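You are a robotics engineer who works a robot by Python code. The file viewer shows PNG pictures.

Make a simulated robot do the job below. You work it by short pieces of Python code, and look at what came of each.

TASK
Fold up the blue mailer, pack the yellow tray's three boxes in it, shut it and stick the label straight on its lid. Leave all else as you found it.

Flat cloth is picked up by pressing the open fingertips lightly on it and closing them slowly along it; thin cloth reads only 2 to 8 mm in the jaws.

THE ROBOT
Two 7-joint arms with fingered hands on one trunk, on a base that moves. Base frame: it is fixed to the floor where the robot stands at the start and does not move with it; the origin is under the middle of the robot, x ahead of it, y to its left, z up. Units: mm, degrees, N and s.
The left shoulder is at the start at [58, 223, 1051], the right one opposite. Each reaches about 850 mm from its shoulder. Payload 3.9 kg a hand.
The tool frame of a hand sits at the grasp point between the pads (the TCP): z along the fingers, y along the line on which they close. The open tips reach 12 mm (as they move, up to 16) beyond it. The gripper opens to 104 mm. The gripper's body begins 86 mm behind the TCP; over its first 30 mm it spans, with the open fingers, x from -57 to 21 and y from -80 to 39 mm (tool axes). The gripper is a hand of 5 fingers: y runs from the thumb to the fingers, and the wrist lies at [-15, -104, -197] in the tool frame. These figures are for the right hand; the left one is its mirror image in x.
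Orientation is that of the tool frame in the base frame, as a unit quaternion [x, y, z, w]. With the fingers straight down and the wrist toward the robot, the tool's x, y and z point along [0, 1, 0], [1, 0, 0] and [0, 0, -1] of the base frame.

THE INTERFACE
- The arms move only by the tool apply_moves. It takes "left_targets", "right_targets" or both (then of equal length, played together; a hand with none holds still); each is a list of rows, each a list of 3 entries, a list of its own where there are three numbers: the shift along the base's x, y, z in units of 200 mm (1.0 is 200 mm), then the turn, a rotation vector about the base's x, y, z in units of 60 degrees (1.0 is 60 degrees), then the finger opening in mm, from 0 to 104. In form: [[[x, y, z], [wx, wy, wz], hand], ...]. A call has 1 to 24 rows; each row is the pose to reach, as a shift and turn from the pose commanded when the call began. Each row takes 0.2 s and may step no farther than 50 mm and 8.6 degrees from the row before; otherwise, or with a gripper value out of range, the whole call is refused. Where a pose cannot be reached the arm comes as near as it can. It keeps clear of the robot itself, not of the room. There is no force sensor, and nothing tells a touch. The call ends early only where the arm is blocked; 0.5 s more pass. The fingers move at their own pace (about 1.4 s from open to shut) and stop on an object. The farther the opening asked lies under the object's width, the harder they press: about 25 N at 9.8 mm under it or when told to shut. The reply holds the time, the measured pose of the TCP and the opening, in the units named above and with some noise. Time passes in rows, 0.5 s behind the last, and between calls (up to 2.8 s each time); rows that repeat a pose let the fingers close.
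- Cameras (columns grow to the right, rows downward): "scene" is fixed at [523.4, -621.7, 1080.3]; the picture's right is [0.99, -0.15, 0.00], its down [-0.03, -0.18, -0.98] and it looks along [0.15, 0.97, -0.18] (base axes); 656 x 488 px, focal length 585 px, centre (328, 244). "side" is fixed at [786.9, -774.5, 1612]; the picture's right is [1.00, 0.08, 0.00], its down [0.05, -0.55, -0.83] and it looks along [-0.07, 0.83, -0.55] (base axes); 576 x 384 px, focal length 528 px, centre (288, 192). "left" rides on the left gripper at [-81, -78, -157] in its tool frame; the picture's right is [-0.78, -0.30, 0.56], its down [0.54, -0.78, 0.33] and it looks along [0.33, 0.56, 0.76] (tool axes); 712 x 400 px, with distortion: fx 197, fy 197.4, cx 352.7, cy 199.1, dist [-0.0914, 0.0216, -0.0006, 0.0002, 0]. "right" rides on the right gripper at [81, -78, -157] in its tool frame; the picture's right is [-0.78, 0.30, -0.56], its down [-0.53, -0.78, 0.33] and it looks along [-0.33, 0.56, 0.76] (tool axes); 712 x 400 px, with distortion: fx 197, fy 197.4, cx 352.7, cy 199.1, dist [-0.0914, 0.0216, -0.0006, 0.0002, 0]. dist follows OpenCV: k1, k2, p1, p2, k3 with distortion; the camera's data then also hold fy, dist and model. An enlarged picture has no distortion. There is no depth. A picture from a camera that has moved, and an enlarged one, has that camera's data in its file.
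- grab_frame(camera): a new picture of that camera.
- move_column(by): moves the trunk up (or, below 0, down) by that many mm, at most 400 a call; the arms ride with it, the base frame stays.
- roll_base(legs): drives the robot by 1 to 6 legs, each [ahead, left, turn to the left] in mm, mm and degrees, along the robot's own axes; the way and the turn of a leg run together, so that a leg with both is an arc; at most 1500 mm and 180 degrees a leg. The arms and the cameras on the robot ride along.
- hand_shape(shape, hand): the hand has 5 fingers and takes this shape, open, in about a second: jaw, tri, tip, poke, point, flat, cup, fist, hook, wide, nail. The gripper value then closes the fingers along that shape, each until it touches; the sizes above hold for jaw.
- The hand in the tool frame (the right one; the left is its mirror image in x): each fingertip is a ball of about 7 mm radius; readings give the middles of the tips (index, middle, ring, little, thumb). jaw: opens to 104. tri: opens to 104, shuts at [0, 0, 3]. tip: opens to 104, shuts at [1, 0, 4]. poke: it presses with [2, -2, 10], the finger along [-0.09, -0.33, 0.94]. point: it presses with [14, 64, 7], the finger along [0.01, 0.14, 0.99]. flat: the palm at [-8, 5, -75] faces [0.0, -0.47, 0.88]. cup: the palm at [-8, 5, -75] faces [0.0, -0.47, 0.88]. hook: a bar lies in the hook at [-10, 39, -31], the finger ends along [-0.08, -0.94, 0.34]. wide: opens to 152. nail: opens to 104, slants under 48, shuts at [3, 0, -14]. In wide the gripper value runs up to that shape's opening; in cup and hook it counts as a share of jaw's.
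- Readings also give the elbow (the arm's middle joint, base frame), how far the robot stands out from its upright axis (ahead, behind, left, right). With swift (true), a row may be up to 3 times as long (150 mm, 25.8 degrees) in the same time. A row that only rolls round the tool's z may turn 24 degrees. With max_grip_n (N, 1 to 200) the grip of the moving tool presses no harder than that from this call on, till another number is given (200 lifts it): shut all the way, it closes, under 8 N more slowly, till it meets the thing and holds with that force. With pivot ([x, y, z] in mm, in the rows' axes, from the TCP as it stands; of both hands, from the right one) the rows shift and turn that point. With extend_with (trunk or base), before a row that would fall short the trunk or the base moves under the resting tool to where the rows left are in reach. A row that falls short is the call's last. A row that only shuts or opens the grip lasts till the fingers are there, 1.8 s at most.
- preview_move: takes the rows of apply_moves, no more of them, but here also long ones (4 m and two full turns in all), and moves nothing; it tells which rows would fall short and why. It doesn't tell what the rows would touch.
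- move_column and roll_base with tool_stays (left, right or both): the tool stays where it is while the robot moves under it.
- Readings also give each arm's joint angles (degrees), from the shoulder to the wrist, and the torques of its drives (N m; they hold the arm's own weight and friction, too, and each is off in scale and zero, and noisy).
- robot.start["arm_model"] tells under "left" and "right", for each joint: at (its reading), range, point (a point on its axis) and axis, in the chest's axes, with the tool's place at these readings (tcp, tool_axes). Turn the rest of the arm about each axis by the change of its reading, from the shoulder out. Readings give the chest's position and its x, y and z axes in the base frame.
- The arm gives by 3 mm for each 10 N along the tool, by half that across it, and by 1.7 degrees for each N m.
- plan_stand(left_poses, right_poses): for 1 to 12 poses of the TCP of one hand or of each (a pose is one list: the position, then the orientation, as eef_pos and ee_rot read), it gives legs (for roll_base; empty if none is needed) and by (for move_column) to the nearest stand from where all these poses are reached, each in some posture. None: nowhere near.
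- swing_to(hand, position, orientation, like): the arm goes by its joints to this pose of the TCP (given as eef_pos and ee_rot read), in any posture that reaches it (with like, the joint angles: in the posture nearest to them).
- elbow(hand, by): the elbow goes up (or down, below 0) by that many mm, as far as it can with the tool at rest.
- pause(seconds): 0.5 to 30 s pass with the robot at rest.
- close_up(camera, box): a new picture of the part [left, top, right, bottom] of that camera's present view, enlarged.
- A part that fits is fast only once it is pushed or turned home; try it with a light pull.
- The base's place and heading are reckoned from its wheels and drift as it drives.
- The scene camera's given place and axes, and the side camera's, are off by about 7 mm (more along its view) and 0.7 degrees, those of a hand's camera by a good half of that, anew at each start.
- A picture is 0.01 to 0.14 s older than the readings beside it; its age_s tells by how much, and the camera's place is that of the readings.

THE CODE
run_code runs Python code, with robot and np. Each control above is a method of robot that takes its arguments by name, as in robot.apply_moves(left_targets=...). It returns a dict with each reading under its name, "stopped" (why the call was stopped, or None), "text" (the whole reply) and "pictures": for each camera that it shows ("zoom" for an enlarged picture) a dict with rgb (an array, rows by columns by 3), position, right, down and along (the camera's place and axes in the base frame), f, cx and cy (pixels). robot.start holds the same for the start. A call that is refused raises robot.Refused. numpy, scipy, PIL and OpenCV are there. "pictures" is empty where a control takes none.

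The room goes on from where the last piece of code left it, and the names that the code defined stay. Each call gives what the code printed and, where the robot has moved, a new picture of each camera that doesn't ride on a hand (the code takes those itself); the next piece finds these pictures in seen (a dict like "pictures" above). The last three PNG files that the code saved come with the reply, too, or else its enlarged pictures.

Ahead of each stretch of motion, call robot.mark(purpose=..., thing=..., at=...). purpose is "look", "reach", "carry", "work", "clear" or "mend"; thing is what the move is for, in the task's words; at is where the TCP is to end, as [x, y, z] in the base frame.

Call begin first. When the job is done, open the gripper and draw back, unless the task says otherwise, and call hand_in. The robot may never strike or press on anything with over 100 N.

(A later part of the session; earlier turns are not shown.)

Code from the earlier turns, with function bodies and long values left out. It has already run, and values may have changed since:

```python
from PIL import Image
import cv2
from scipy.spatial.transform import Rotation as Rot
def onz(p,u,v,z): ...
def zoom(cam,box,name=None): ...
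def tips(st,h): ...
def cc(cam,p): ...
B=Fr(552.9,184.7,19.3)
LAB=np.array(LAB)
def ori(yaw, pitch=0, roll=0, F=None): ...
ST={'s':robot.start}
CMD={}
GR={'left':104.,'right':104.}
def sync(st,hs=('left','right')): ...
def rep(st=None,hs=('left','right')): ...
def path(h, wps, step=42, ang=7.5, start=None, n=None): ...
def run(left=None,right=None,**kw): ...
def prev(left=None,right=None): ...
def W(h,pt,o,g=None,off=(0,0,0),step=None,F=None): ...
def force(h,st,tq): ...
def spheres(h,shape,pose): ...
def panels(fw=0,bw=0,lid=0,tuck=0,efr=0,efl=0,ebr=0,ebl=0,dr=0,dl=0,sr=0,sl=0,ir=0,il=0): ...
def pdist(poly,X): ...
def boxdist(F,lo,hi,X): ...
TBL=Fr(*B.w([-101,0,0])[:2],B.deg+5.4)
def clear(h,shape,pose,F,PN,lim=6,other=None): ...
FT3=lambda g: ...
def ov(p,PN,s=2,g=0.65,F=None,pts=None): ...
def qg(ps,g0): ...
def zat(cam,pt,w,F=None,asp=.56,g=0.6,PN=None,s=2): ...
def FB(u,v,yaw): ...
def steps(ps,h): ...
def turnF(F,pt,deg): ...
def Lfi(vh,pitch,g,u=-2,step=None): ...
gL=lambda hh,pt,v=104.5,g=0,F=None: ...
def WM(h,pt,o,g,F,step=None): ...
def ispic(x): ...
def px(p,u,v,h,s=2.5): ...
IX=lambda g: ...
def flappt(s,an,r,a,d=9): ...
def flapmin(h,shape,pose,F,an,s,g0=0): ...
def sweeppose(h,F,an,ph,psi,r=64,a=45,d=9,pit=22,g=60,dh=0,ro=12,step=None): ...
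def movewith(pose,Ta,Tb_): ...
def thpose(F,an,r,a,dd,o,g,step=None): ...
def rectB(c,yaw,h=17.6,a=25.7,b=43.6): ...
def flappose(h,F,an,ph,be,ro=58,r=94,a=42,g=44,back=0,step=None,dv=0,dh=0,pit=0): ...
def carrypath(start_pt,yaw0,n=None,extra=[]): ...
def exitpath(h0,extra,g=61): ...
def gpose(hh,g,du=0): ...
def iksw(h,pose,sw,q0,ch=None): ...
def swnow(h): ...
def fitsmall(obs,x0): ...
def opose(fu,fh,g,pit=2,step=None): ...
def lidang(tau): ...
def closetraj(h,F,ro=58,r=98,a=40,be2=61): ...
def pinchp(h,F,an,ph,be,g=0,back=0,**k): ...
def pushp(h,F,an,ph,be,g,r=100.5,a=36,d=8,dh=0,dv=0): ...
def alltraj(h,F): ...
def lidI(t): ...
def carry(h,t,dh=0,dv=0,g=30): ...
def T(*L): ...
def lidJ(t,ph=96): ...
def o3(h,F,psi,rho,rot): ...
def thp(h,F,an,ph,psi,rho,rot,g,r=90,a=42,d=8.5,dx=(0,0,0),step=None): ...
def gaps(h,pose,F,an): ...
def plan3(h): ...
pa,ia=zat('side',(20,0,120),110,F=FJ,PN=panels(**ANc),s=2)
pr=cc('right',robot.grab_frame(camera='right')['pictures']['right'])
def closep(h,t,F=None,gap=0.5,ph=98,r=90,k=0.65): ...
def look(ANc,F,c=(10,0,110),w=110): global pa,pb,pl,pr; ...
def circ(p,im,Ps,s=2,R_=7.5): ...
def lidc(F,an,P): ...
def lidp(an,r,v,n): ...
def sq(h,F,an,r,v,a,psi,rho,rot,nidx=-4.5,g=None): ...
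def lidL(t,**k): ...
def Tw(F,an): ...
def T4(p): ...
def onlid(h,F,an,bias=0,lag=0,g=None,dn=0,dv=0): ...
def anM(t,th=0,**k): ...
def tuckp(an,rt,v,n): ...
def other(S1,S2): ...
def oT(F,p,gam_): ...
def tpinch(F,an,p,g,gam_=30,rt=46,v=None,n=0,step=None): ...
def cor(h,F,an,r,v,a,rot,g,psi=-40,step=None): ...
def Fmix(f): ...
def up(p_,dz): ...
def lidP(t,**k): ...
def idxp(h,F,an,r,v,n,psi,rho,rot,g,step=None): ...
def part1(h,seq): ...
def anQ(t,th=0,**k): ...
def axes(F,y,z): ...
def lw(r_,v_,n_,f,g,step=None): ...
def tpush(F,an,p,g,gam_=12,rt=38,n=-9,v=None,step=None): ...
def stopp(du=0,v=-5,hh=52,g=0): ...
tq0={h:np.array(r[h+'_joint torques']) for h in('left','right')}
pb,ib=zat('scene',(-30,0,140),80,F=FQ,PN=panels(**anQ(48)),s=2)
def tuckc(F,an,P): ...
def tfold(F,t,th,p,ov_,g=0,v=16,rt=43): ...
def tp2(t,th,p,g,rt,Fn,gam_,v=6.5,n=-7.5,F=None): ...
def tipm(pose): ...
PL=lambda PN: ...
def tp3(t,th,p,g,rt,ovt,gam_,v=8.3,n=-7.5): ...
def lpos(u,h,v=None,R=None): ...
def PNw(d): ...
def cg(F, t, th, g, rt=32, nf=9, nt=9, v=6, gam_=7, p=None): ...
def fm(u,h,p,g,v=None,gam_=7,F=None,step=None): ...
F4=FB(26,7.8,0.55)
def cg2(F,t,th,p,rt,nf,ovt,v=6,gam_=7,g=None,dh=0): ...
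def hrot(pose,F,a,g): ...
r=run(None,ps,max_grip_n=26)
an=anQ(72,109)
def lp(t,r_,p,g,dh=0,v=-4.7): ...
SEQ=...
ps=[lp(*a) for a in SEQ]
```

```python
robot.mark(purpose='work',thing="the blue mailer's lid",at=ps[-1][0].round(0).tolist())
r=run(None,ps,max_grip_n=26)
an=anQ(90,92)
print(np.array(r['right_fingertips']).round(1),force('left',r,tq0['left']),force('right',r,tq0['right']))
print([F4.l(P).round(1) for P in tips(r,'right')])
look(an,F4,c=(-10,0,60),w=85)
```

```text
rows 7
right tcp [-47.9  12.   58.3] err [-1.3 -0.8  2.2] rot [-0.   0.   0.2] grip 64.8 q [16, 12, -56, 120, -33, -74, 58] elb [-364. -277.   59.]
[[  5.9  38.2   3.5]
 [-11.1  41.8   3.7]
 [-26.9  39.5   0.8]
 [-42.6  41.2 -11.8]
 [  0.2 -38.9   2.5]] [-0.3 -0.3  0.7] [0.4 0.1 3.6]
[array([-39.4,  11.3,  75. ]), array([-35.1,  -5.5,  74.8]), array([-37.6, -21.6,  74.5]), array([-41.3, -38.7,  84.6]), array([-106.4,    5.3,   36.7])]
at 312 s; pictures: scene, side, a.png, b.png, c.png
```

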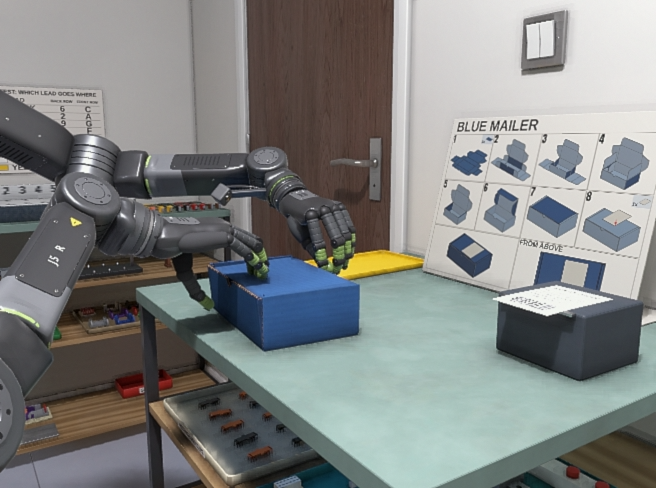

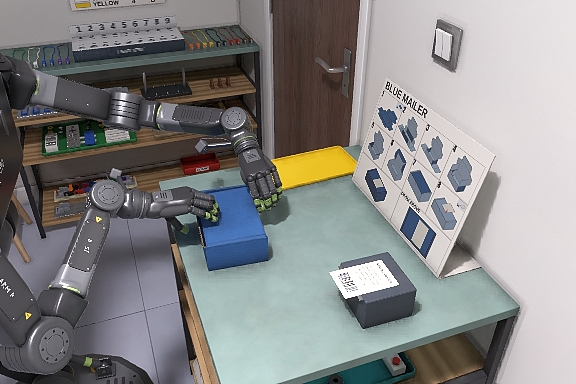

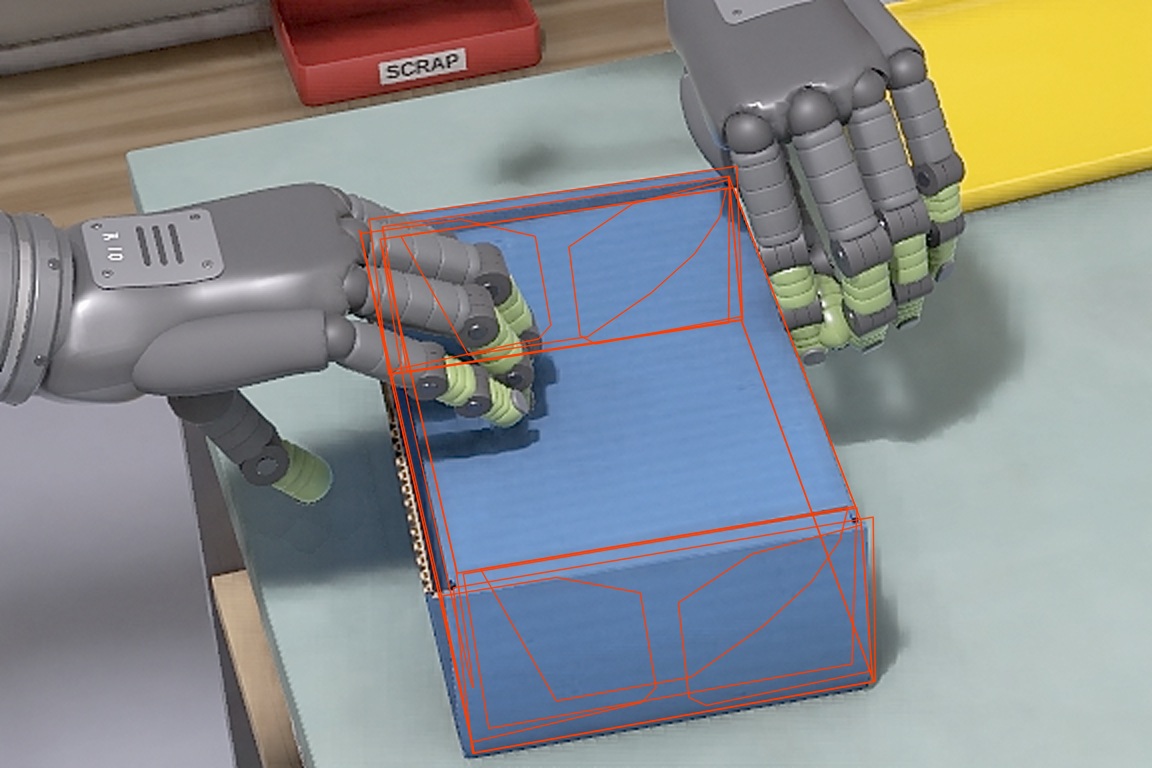

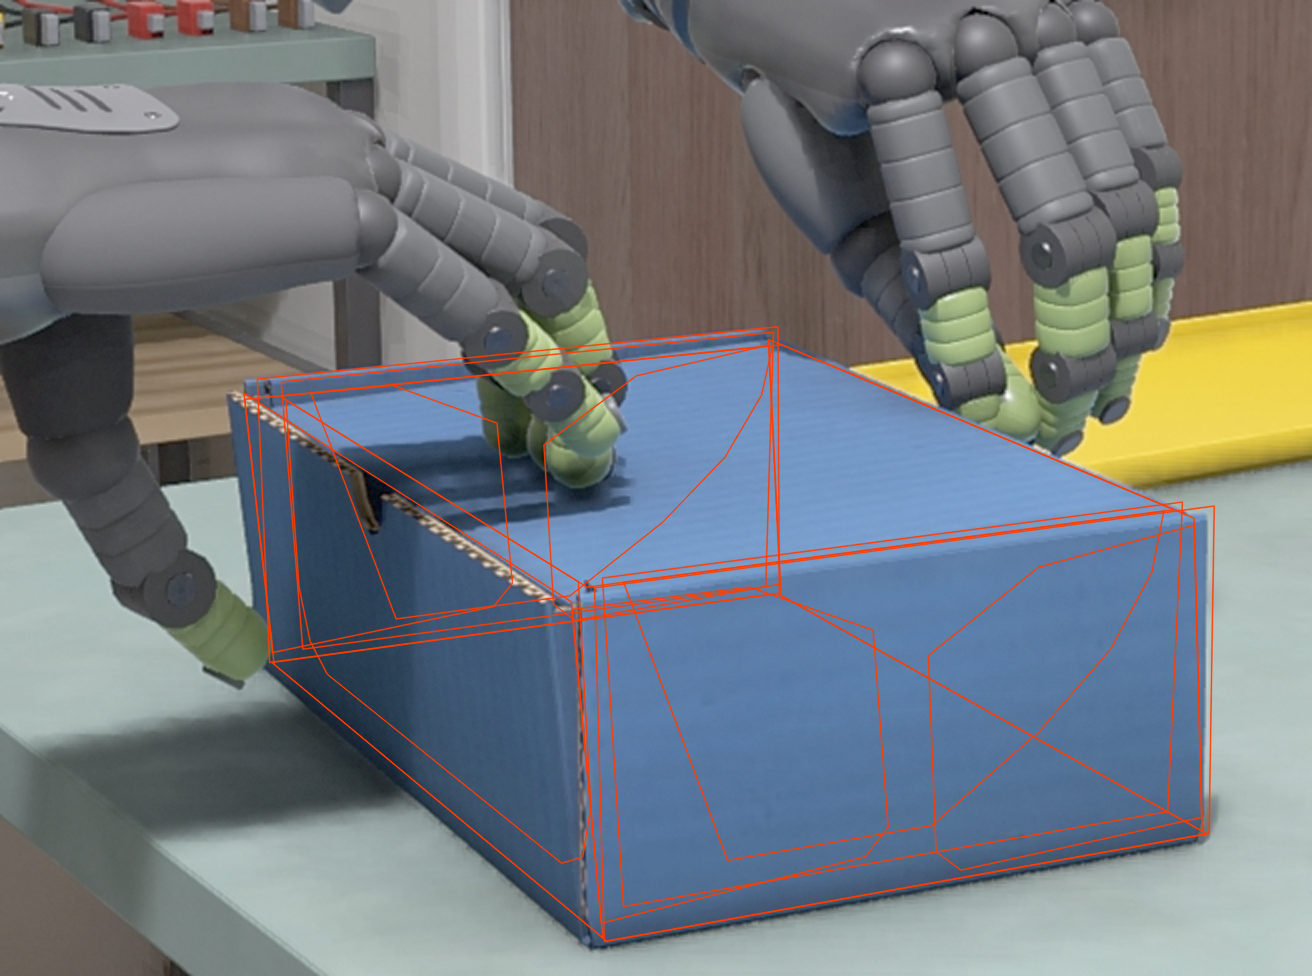

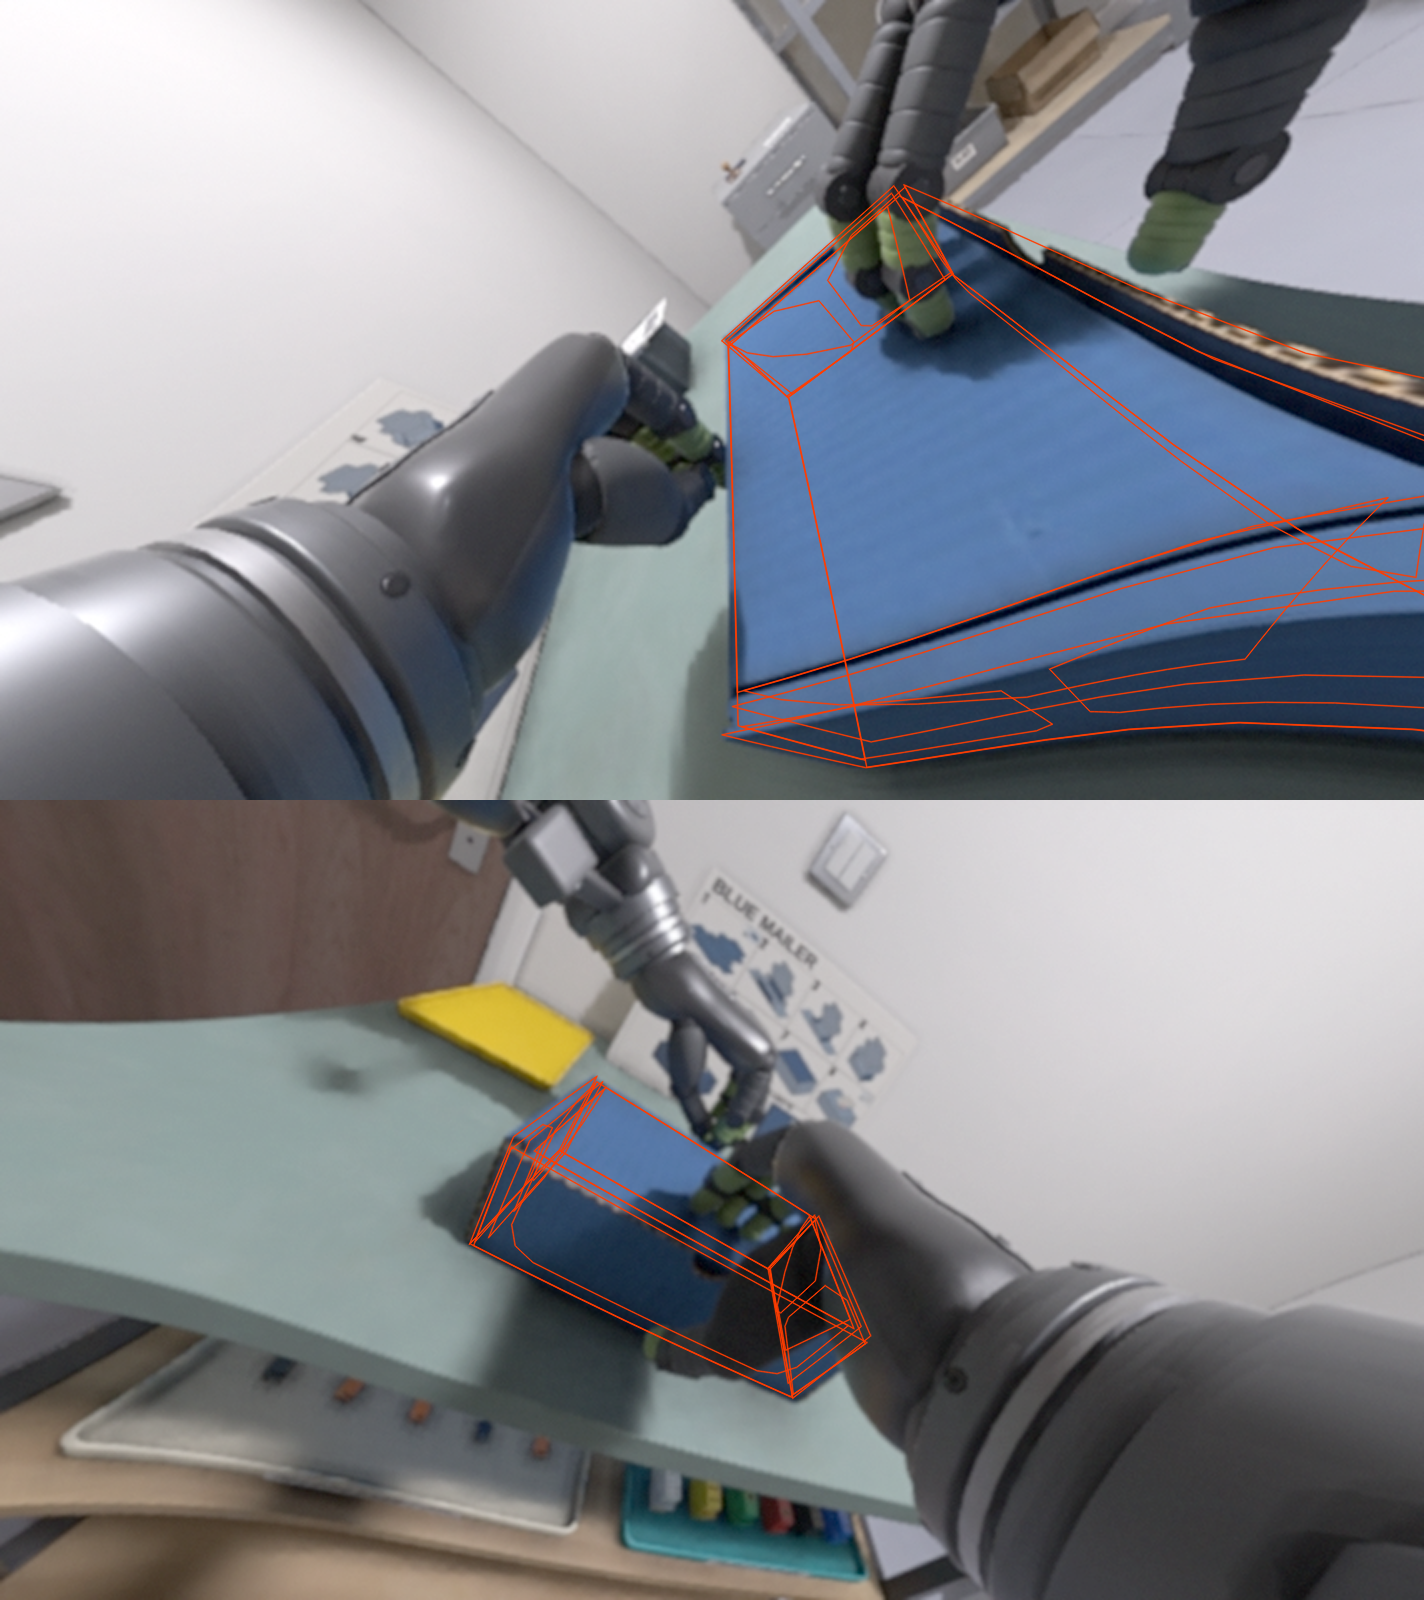

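```python
print(LAB if 'LAB' in globals() else None)
LB=np.array([(185.8,-247.2,74.5),(191,-324.1,74.5),(305,-315.7,74.5),(300.2,-239.5,74.5)])
p1,i1=zat('scene',(245,-282,55),85,F=B,PN={'l':LB},s=2); Image.fromarray(i1).save('a.png')
p2,i2=zat('side',(245,-282,55),60,F=B,PN={'l':LB},s=2); Image.fromarray(i2).save('b.png')
p3=zoom('scene',[430,150,656,318]); Image.fromarray(cv2.resize(p3['rgb'],None,fx=2,fy=2,interpolation=cv2.INTER_CUBIC)).save('c.png')
```

```text
[[810.   12.8 894.1]
 [840.3 -58.1 894.2]
 [945.1 -12.4 895.3]
 [915.4  57.9 895. ]]
at 312 s; pictures: a.png, b.png, c.png
```

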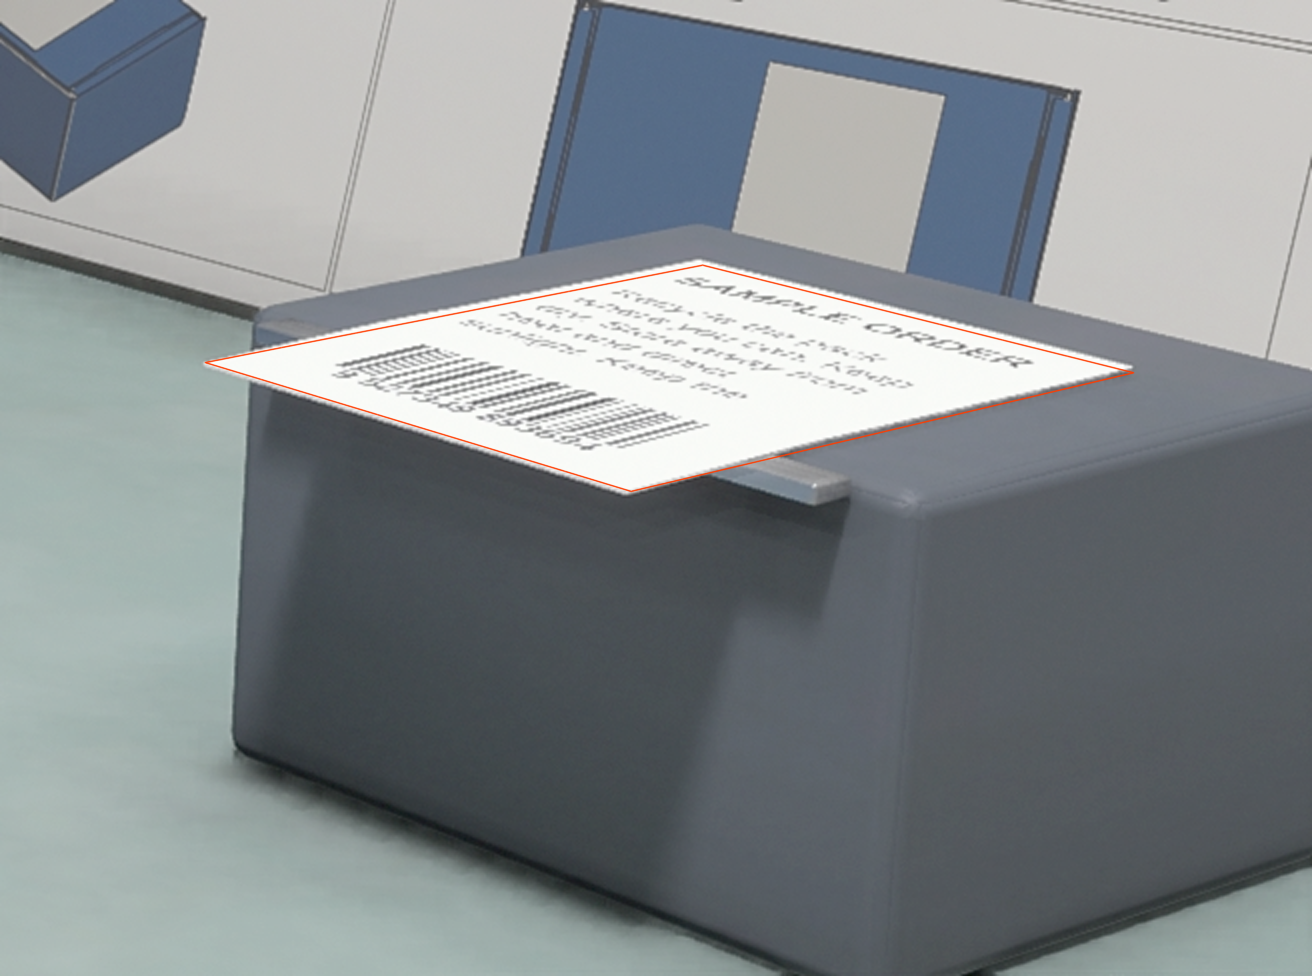

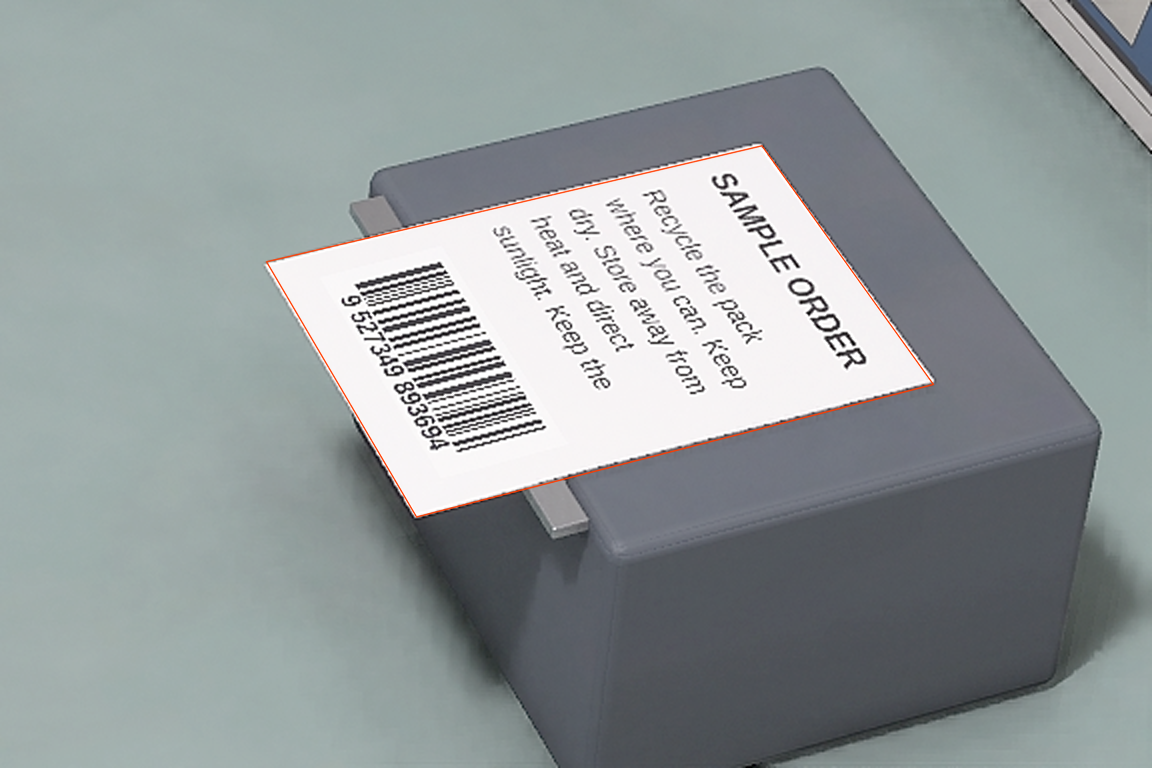

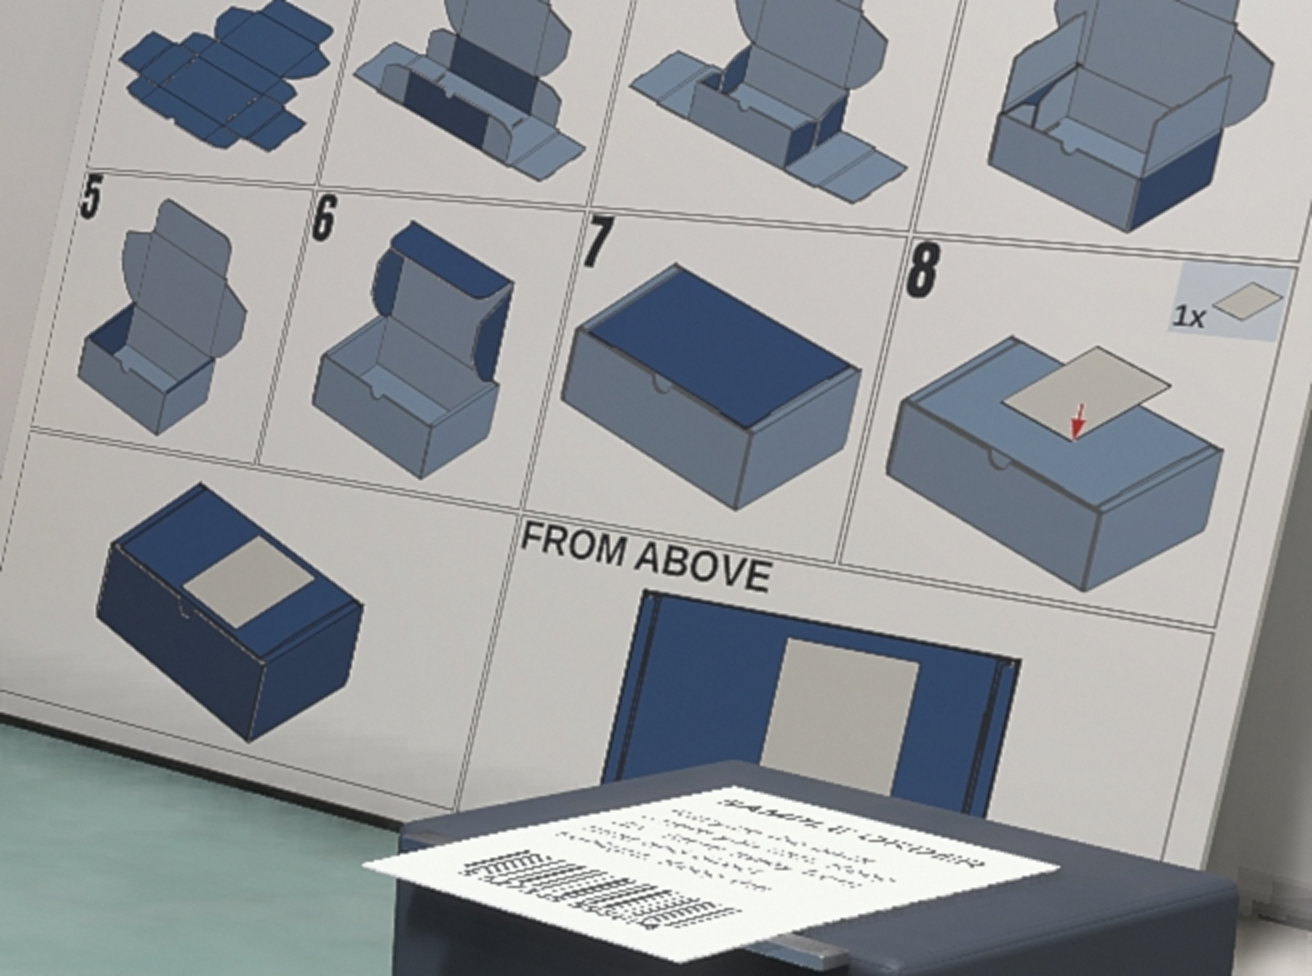

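```python
print('lip',[B.l(onz(p2,u/2,v/2,820+72.5)).round(1) for u,v in((350,203),(552,531))] )
R0=CMD['right']; ps=[(R0[0]+F4.R@[du,dv,dh],R0[1],62.) for du,dv,dh in((0,0,10),(-2,-10,32),(-2,-40,55))]
robot.mark(purpose='clear',thing="the blue mailer's lid",at=ps[-1][0].round(0).tolist())
r=run(None,ps)
robot.mark(purpose='reach',thing='the label',at=B.w((200,-285,76)).round(0).tolist())
r=robot.hand_shape(shape='tri',hand='right'); ST['s']=r; sync(r,['right']); GR['right']=104.
print(np.array(r['right_fingertips']).round(1),r['right_grip_width']); rep()
look(anQ(90,92),FB(24.5,7.6,0.55),c=(0,0,60),w=85)
```

```text
lip [array([ 209.6, -232.7,   72.5]), array([ 216.3, -332.9,   72.5])]
rows 3
right tcp [-48.1 -27.3 113.4] err [ 0.1 -0.1  2.3] rot [0.  0.3 0.4] grip 63.8 q [19, 16, -51, 130, -24, -81, 52] elb [-350. -300.   70.]
[[  9.4  58.6   3.2]
 [ -9.3  57.4   4.2]
 [-24.4  -7.  -53.2]
 [-35.3  -9.  -57.3]
 [ -0.3 -58.1   2.4]] 97.8
left tcp [102.3  13.2  65.4] err [1.5 1.  0. ] rot [-0.1  0.1  0.1] grip 0.0 q [58, 22, -55, 61, 109, -56, -77] elb [-188.  326.  205.]
right tcp [-48.2 -27.3 113.4] err [0. 0. 0.] rot [0. 0. 0.] grip 97.8 q [19, 16, -51, 130, -24, -81, 52] elb [-350. -300.   70.]
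at 314 s; pictures: scene, side, a.png, b.png, c.png
```

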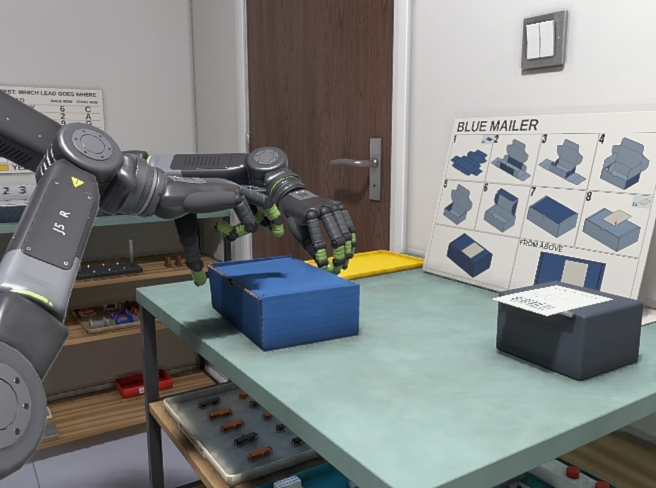

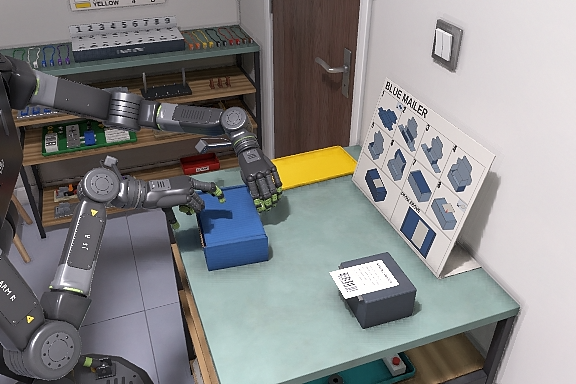

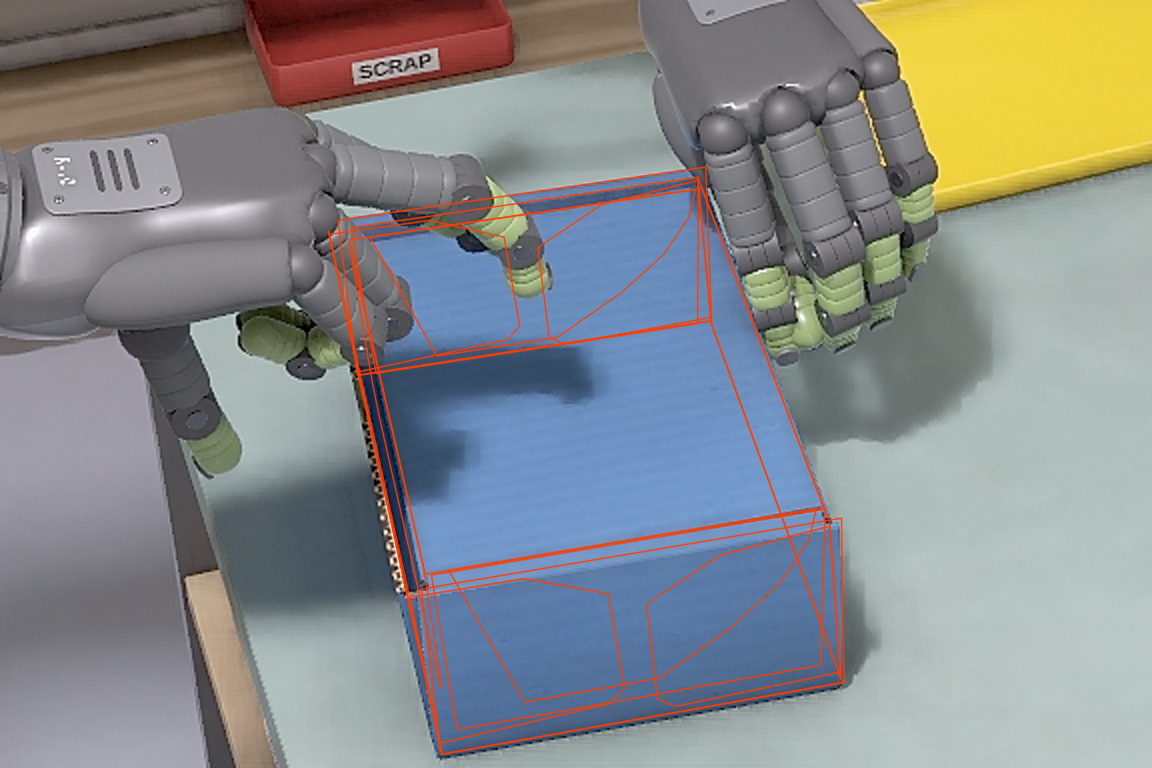

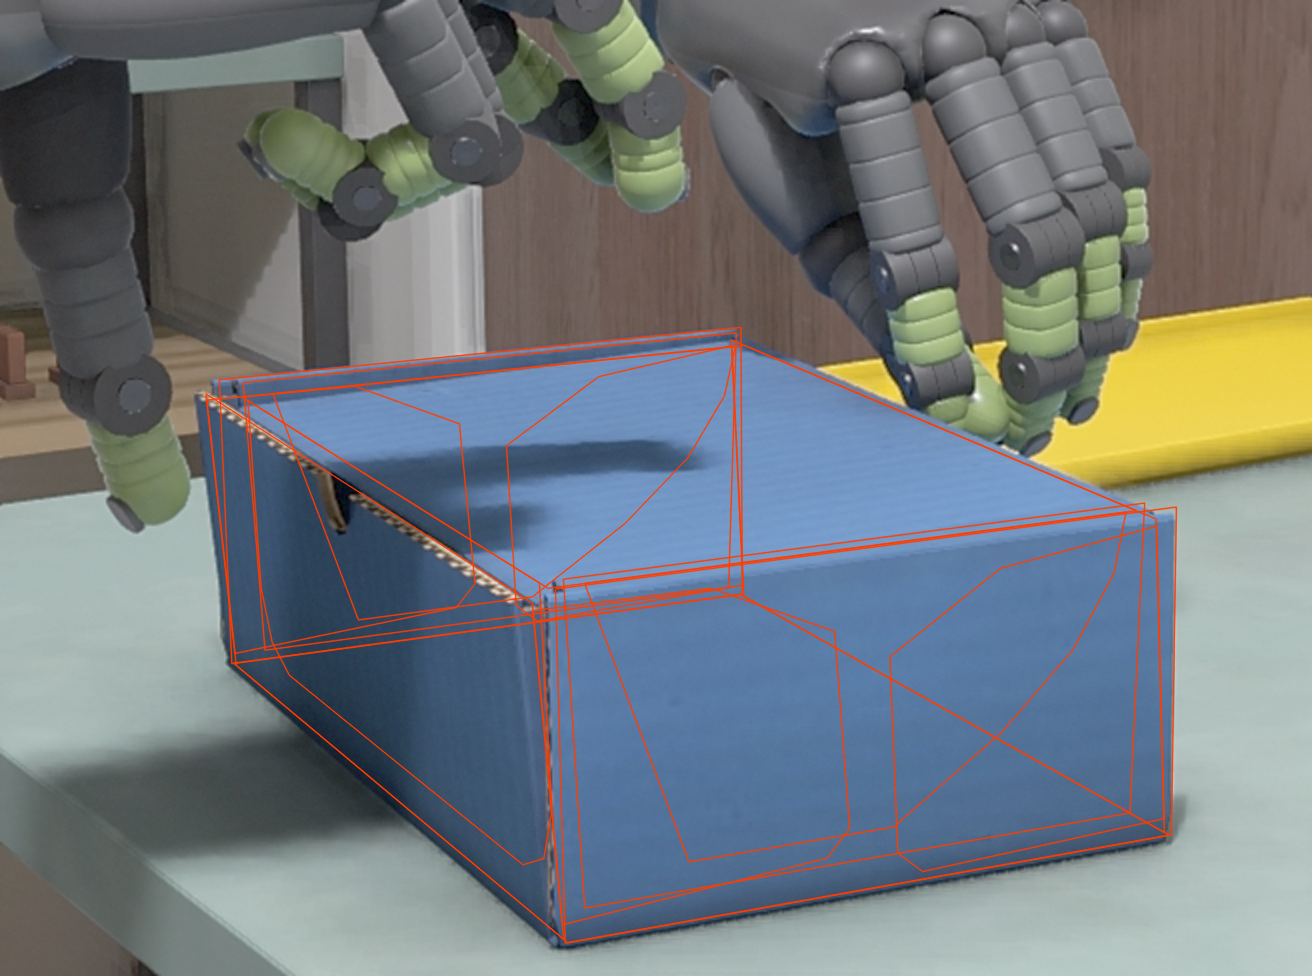

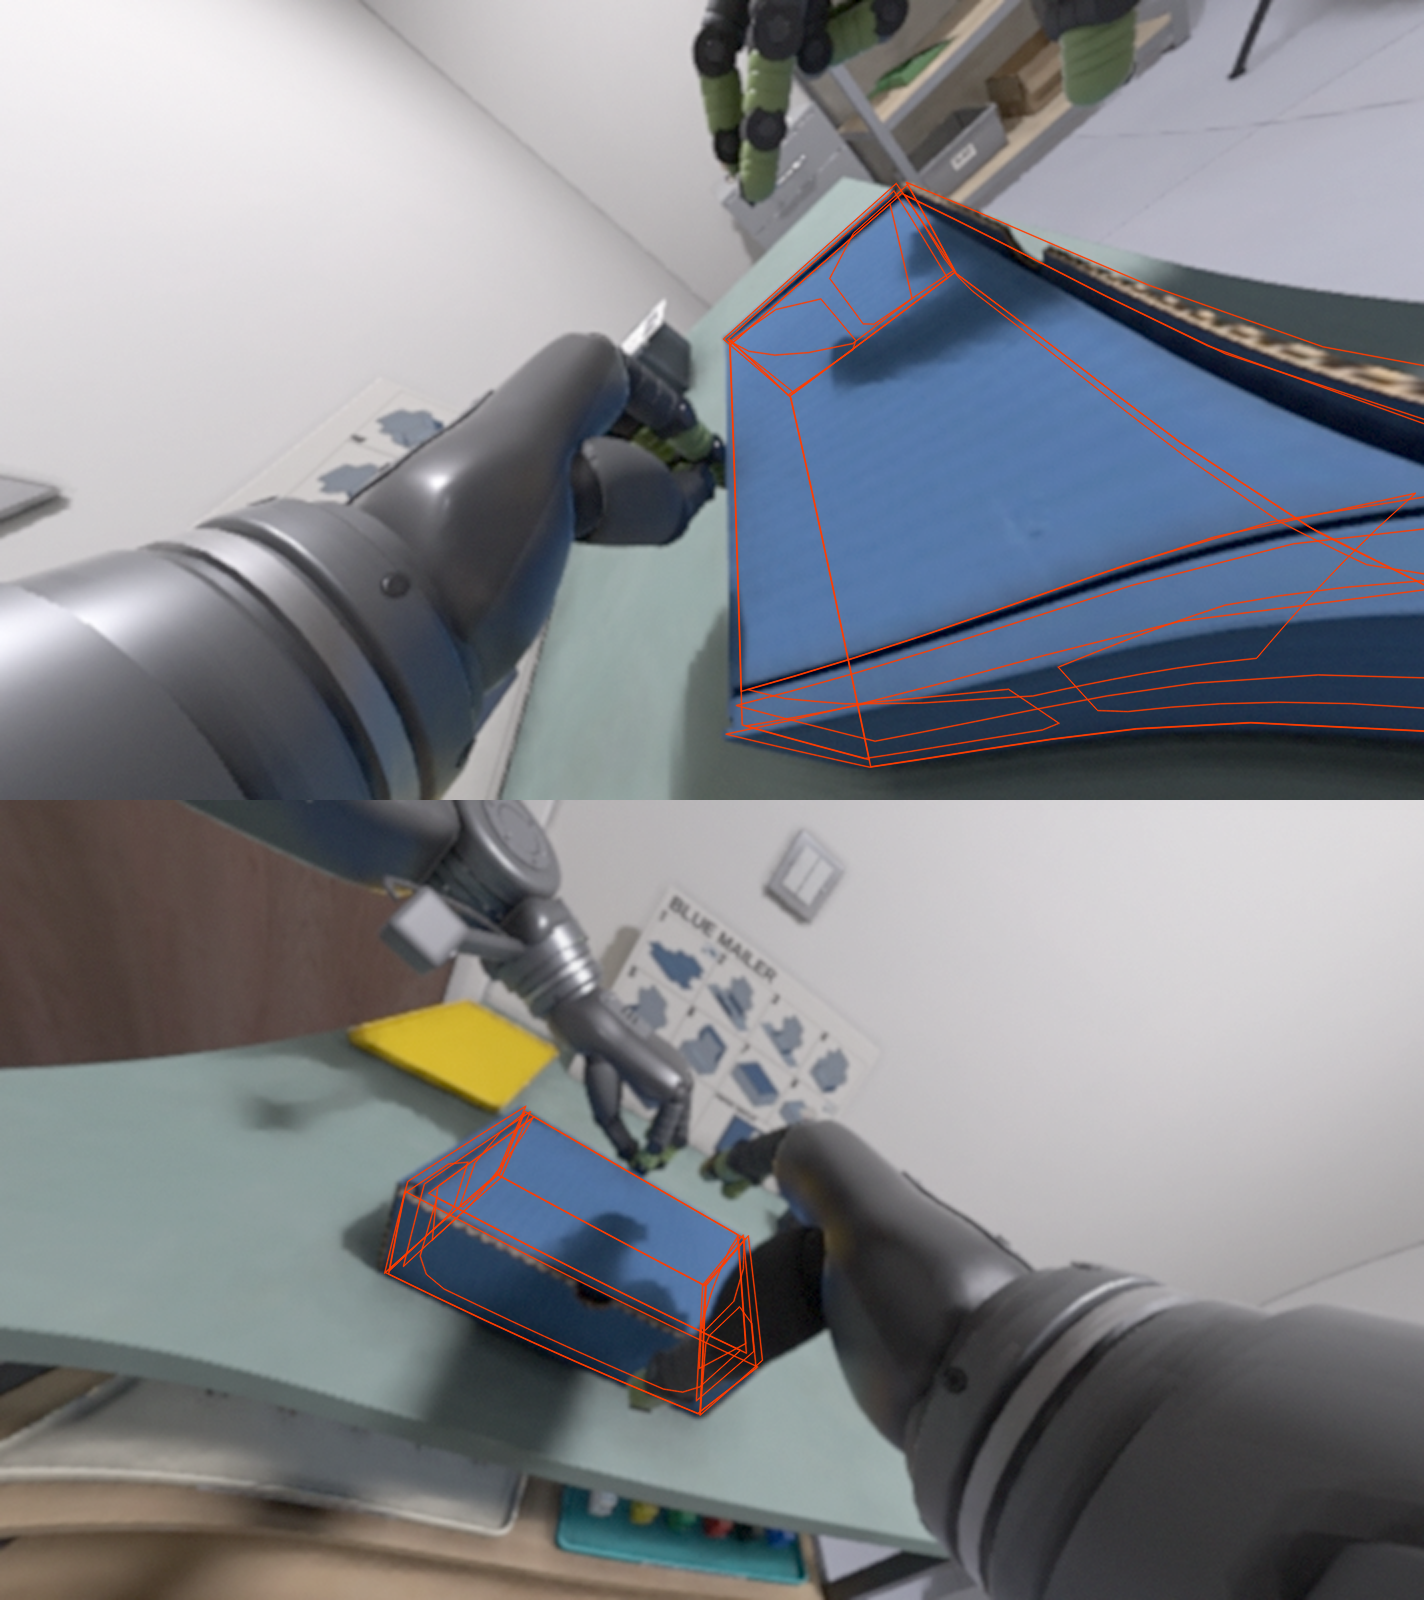

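```python
FL=FB(188.4,-285.6,4.0); F5=FB(24.5,7.6,0.55); ANS=anQ(91,91)
PLAB=64
def lg(u,h,g,p=PLAB,v=0,step=None): return W('right',(u,v,h),ori(0,p,0,F=FL),g,F=FL,step=step)
wps=[W('right',(-36,-125,132),ori(1,40,0),72),W('right',(55,-245,112),ori(3,55,0),46),lg(-22,76,34)]
ps=qg(path('right',wps,step=42),104)
q=np.array(ST['s']['right_joint angles']); sw=swnow('right'); print('swivel',sw)
PNs=panels(**ANS)
for p in ps+[lg(13,75,0)]:
    S=spheres('right','jaw',p); q,e,s_,E=iksw('right',p,sw,q)
    tb={k:round(float((boxdist(TBL,(0,-360,-25),(600,300,0),x[:,:3])-x[:,3]).min())) for k,x in S.items()}; k=min(tb,key=tb.get)
    print(B.l(p[0]).round(0),p[2],clear('right','jaw',p,F5,PNs,lim=20),k,tb[k],q.round().astype(int).tolist(),E.round(0),round(e,1))
print({k:v[:,3].max() for k,v in S.items()})
prev(None,ps+[lg(13,75,0)])
```

```text
swivel 26.630319698814567
[-46. -70. 125.] 90.6 [] thumb 86 [15, 20, -45, 134, -26, -77, 48] [-373. -321.   67.] 0.0
[ -39. -110.  131.] 77.3 [] thumb 93 [9, 23, -39, 136, -28, -70, 46] [-402. -339.   67.] 0.0
[ -28. -148.  131.] 67.7 [] thumb 94 [2, 24, -29, 135, -27, -58, 44] [-437. -350.   67.] 0.0
[  -6. -185.  127.] 60.5 [] thumb 90 [-3, 24, -18, 131, -23, -44, 40] [-460. -349.   66.] 0.0
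[  23. -219.  120.] 53.3 [] thumb 84 [-3, 22, -11, 124, -18, -31, 37] [-463. -344.   64.] 0.0
[  54. -244.  112.] 46.2 [] thumb 78 [-1, 21, -7, 115, -16, -20, 35] [-451. -340.   63.] 0.0
[  87. -263.  103.] 42.1 [] thumb 70 [3, 21, -6, 105, -18, -12, 38] [-428. -339.   63.] 0.0
[ 125. -278.   90.] 38.0 [] wrist 48 [9, 21, -6, 94, -57, -3, 78] [-397. -337.   67.] 0.0
[ 166. -287.   76.] 34.0 ['index-label:14', 'middle-label:14', 'ring-label:17', 'wrist-table:19'] wrist 19 [17, 20, -9, 79, 22, 9, -1] [-358. -332.   76.] 0.0
[ 201. -285.   75.] 0 ['index-printer:2', 'index-label:-3', 'middle-printer:3', 'middle-label:-3', 'ring-printer:6', 'ring-label:-2', 'little-printer:18', 'little-label:7', 'thumb-printer:10', 'thumb-label:-1', 'wrist-table:18'] wrist 18 [24, 19, -12, 70, 20, 11, 1] [-322. -327.   89.] 0.0
{'index': np.float64(11.0), 'middle': np.float64(11.0), 'ring': np.float64(11.0), 'little': np.float64(10.0), 'thumb': np.float64(16.0), 'palm': np.float64(23.0), 'wrist': np.float64(50.0), 'cam': np.float64(26.0)}
rows 10 every row is in reach
right fingertips at the last pose, as now bent (base frame): [[859.0, 1.0, 946.0], [867.0, -15.0, 945.0], [798.0, -62.0, 911.0], [798.0, -74.0, 911.0], [814.0, -28.0, 839.0]]
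at 314 s; pictures: scene, side
```

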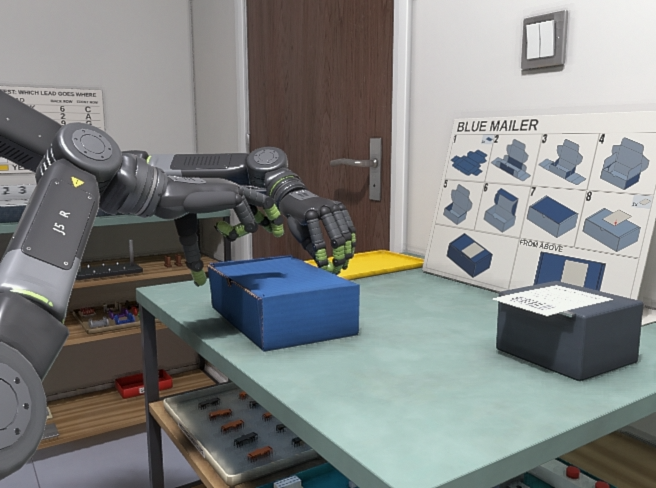

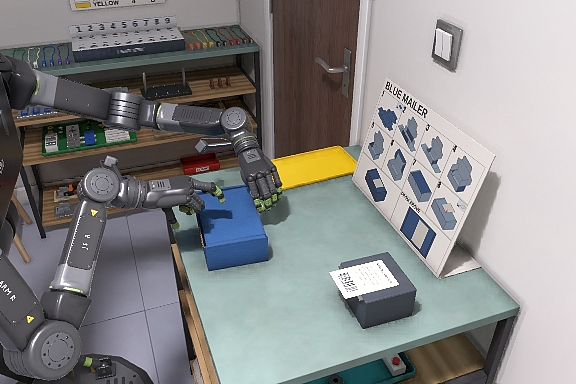

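```python
for YW in(-10,-15):
    def lg(u,h,g,p=PLAB,v=0,step=None): return W('right',(u,v,h),ori(YW,p,0,F=FL),g,F=FL,step=step)
    wps=[W('right',(-30,-125,136),ori(-3,40,0),72),W('right',(58,-238,122),ori(YW+5,53,0),46),lg(-22,76,34,v=-3)]
    ps=qg(path('right',wps,step=42),104)
    q=np.array(ST['s']['right_joint angles']); print('YW',YW)
    back=[lg(5,110,0,72),W('right',(100,-170,135),ori(YW+2,72,0),0),W('right',(-43,0,115),ori(YW,72,0,F=F5),0,F=F5),W('right',(-44,0,87),ori(YW,70,0,F=F5),0,F=F5)]
    for p in ps[3:]+[lg(13,75,0)]+back:
        S=spheres('right','jaw',p); q,e,s_,E=iksw('right',p,sw,q)
        print(B.l(p[0]).round(0),p[2],[c for c in clear('right','jaw',p,F5,PNs,lim=30) if c[:3] in('cam','wri','pal') or 'thumb-lid' in c or 'thumb-front' in c],q.round().astype(int).tolist(),E.round(0),round(e,1))
```

```text
YW -10
[   1. -181.  133.] 60.3 [] [3, 23, -25, 130, -31, -54, 47] [-433. -346.   66.] 0.0
[  30. -214.  128.] 52.8 [] [2, 22, -18, 124, -30, -43, 47] [-437. -343.   65.] 0.0
[  61. -240.  121.] 45.6 [] [3, 22, -14, 117, -33, -34, 51] [-430. -340.   64.] 0.0
[  93. -261.  111.] 41.7 [] [6, 21, -12, 107, -42, -26, 60] [-414. -337.   64.] 0.0
[ 128. -278.   95.] 37.9 [] [11, 20, -12, 96, -62, -19, 81] [-390. -332.   67.] 0.0
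[ 167. -290.   76.] 34.0 ['wrist-table:19'] [17, 19, -13, 81, -98, -17, 118] [-357. -324.   74.] 0.0
[ 201. -285.   75.] 0 ['wrist-table:18'] [24, 17, -16, 72, -105, -19, 125] [-322. -317.   85.] 0.0
[ 193. -285.  110.] 0 ['wrist-table:22'] [23, 18, -16, 75, -119, -23, 138] [-327. -319.   84.] 0.0
[ 100. -170.  135.] 0 ['cam-front:19', 'cam-lid:25', 'cam-tuck:25'] [13, 17, -31, 99, -87, -40, 97] [-377. -311.   63.] 0.0
[-18.   7. 115.] 0 ['thumb-front:17', 'thumb-lid:21'] [20, 8, -69, 98, -88, -78, 87] [-349. -253.   61.] 0.0
[-19.   7.  87.] 0 ['thumb-front:-7', 'thumb-lid:-5'] [19, 8, -70, 95, -88, -78, 90] [-353. -253.   60.] 0.0
YW -15
[   1. -181.  133.] 60.3 [] [4, 23, -27, 130, -34, -57, 49] [-428. -344.   66.] 0.0
[  30. -214.  128.] 52.8 [] [3, 22, -21, 124, -36, -48, 52] [-430. -342.   65.] 0.0
[  61. -240.  121.] 45.6 [] [5, 21, -18, 116, -42, -41, 57] [-421. -338.   64.] 0.0
[  93. -261.  111.] 41.7 [] [7, 21, -16, 107, -49, -33, 66] [-407. -334.   64.] 0.0
[ 128. -278.   95.] 37.9 [] [12, 19, -15, 96, -65, -27, 82] [-385. -328.   67.] 0.0
[ 167. -290.   76.] 34.0 ['wrist-table:19'] [18, 18, -16, 82, -90, -25, 108] [-353. -320.   73.] 0.0
[ 201. -285.   75.] 0 ['wrist-table:18'] [24, 16, -19, 73, -95, -25, 114] [-318. -311.   85.] 0.0
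[ 193. -285.  110.] 0 ['wrist-table:22'] [23, 17, -18, 75, -108, -29, 126] [-323. -313.   83.] 0.0
[ 100. -170.  135.] 0 ['cam-front:13', 'cam-lid:18', 'cam-tuck:18'] [15, 16, -35, 98, -86, -48, 94] [-367. -304.   64.] 0.0
[-18.   7. 115.] 0 ['thumb-front:17', 'thumb-lid:21'] [21, 5, -70, 95, -88, -84, 86] [-341. -236.   63.] 0.0
[-19.   7.  87.] 0 ['thumb-front:-8', 'thumb-lid:-5'] [20, 5, -71, 91, -87, -84, 89] [-345. -236.   61.] 0.0
at 314 s; pictures: none, as the robot has not moved
```

```python
YW=-12
def lg(u,h,g,p=PLAB,v=0,step=None): return W('right',(u,v,h),ori(YW,p,0,F=FL),g,F=FL,step=step)
wps=[W('right',(-30,-125,136),ori(-3,40,0),72),W('right',(58,-238,122),ori(YW+5,53,0),46),lg(-20,76,32,v=0)]
ps=qg(path('right',wps,step=42),104)
for p in ps: print(B.l(p[0]).round(0),p[2],clear('right','jaw',p,F5,PNs,lim=25))
robot.mark(purpose='reach',thing='the label',at=lg(13,75,0)[0].round(0).tolist())
r=run(None,ps)
print(np.array(r['right_fingertips']).round(1)); print([FL.l(P).round(1) for P in tips(r,'right')])
def lab_look(c,w=55,PN=None,st=None):
    global pa,pb,pr
    TP=tips(st or ST['s'],'right')[[0,1,4]]; PN={'l':LB} if PN is None else PN
    pa,_=zat('side',c,w,F=B); pb,_=zat('scene',c,int(w*1.4),F=B); pr=cc('right',zoom('right',[230,130,480,270]))
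    for p,n in((pa,'a'),(pb,'b'),(pr,'c')): Image.fromarray(ov(p,PN,s=2,F=B,pts=TP)).save(n+'.png')
lab_look((200,-285,75))
```

```text
[-44. -69. 127.] 90.9 []
[ -35. -109.  135.] 77.8 []
[ -22. -145.  136.] 67.8 []
[   1. -182.  133.] 60.3 []
[  31. -215.  128.] 52.8 []
[  61. -240.  121.] 45.5 []
[  93. -260.  111.] 41.0 []
[ 129. -276.   95.] 36.5 []
[ 168. -287.   76.] 32.0 ['index-label:13', 'middle-label:14', 'ring-label:18', 'wrist-table:19']
rows 9
right tcp [ 167.  -287.3   78.9] err [-1.4 -0.3  2.9] rot [ 0.1 -0.4  0.4] grip 33.1 q [22, 29, -31, 82, -82, -33, 114] elb [-340. -375.  104.]
[[  8.9  21.6   3.7]
 [ -9.   21.9   3.1]
 [-25.3  -6.5 -56.1]
 [-36.3  -7.4 -61.8]
 [ -0.1 -24.    2.8]]
[array([-7.2,  6. , 96.8]), array([-11.2, -11.5,  97.3]), array([-78.8, -14.2,  97.2]), array([-86.5, -23.9,  98.8]), array([-29.1,   1.4,  56. ])]
at 317 s; pictures: scene, side, a.png, b.png, c.png
```

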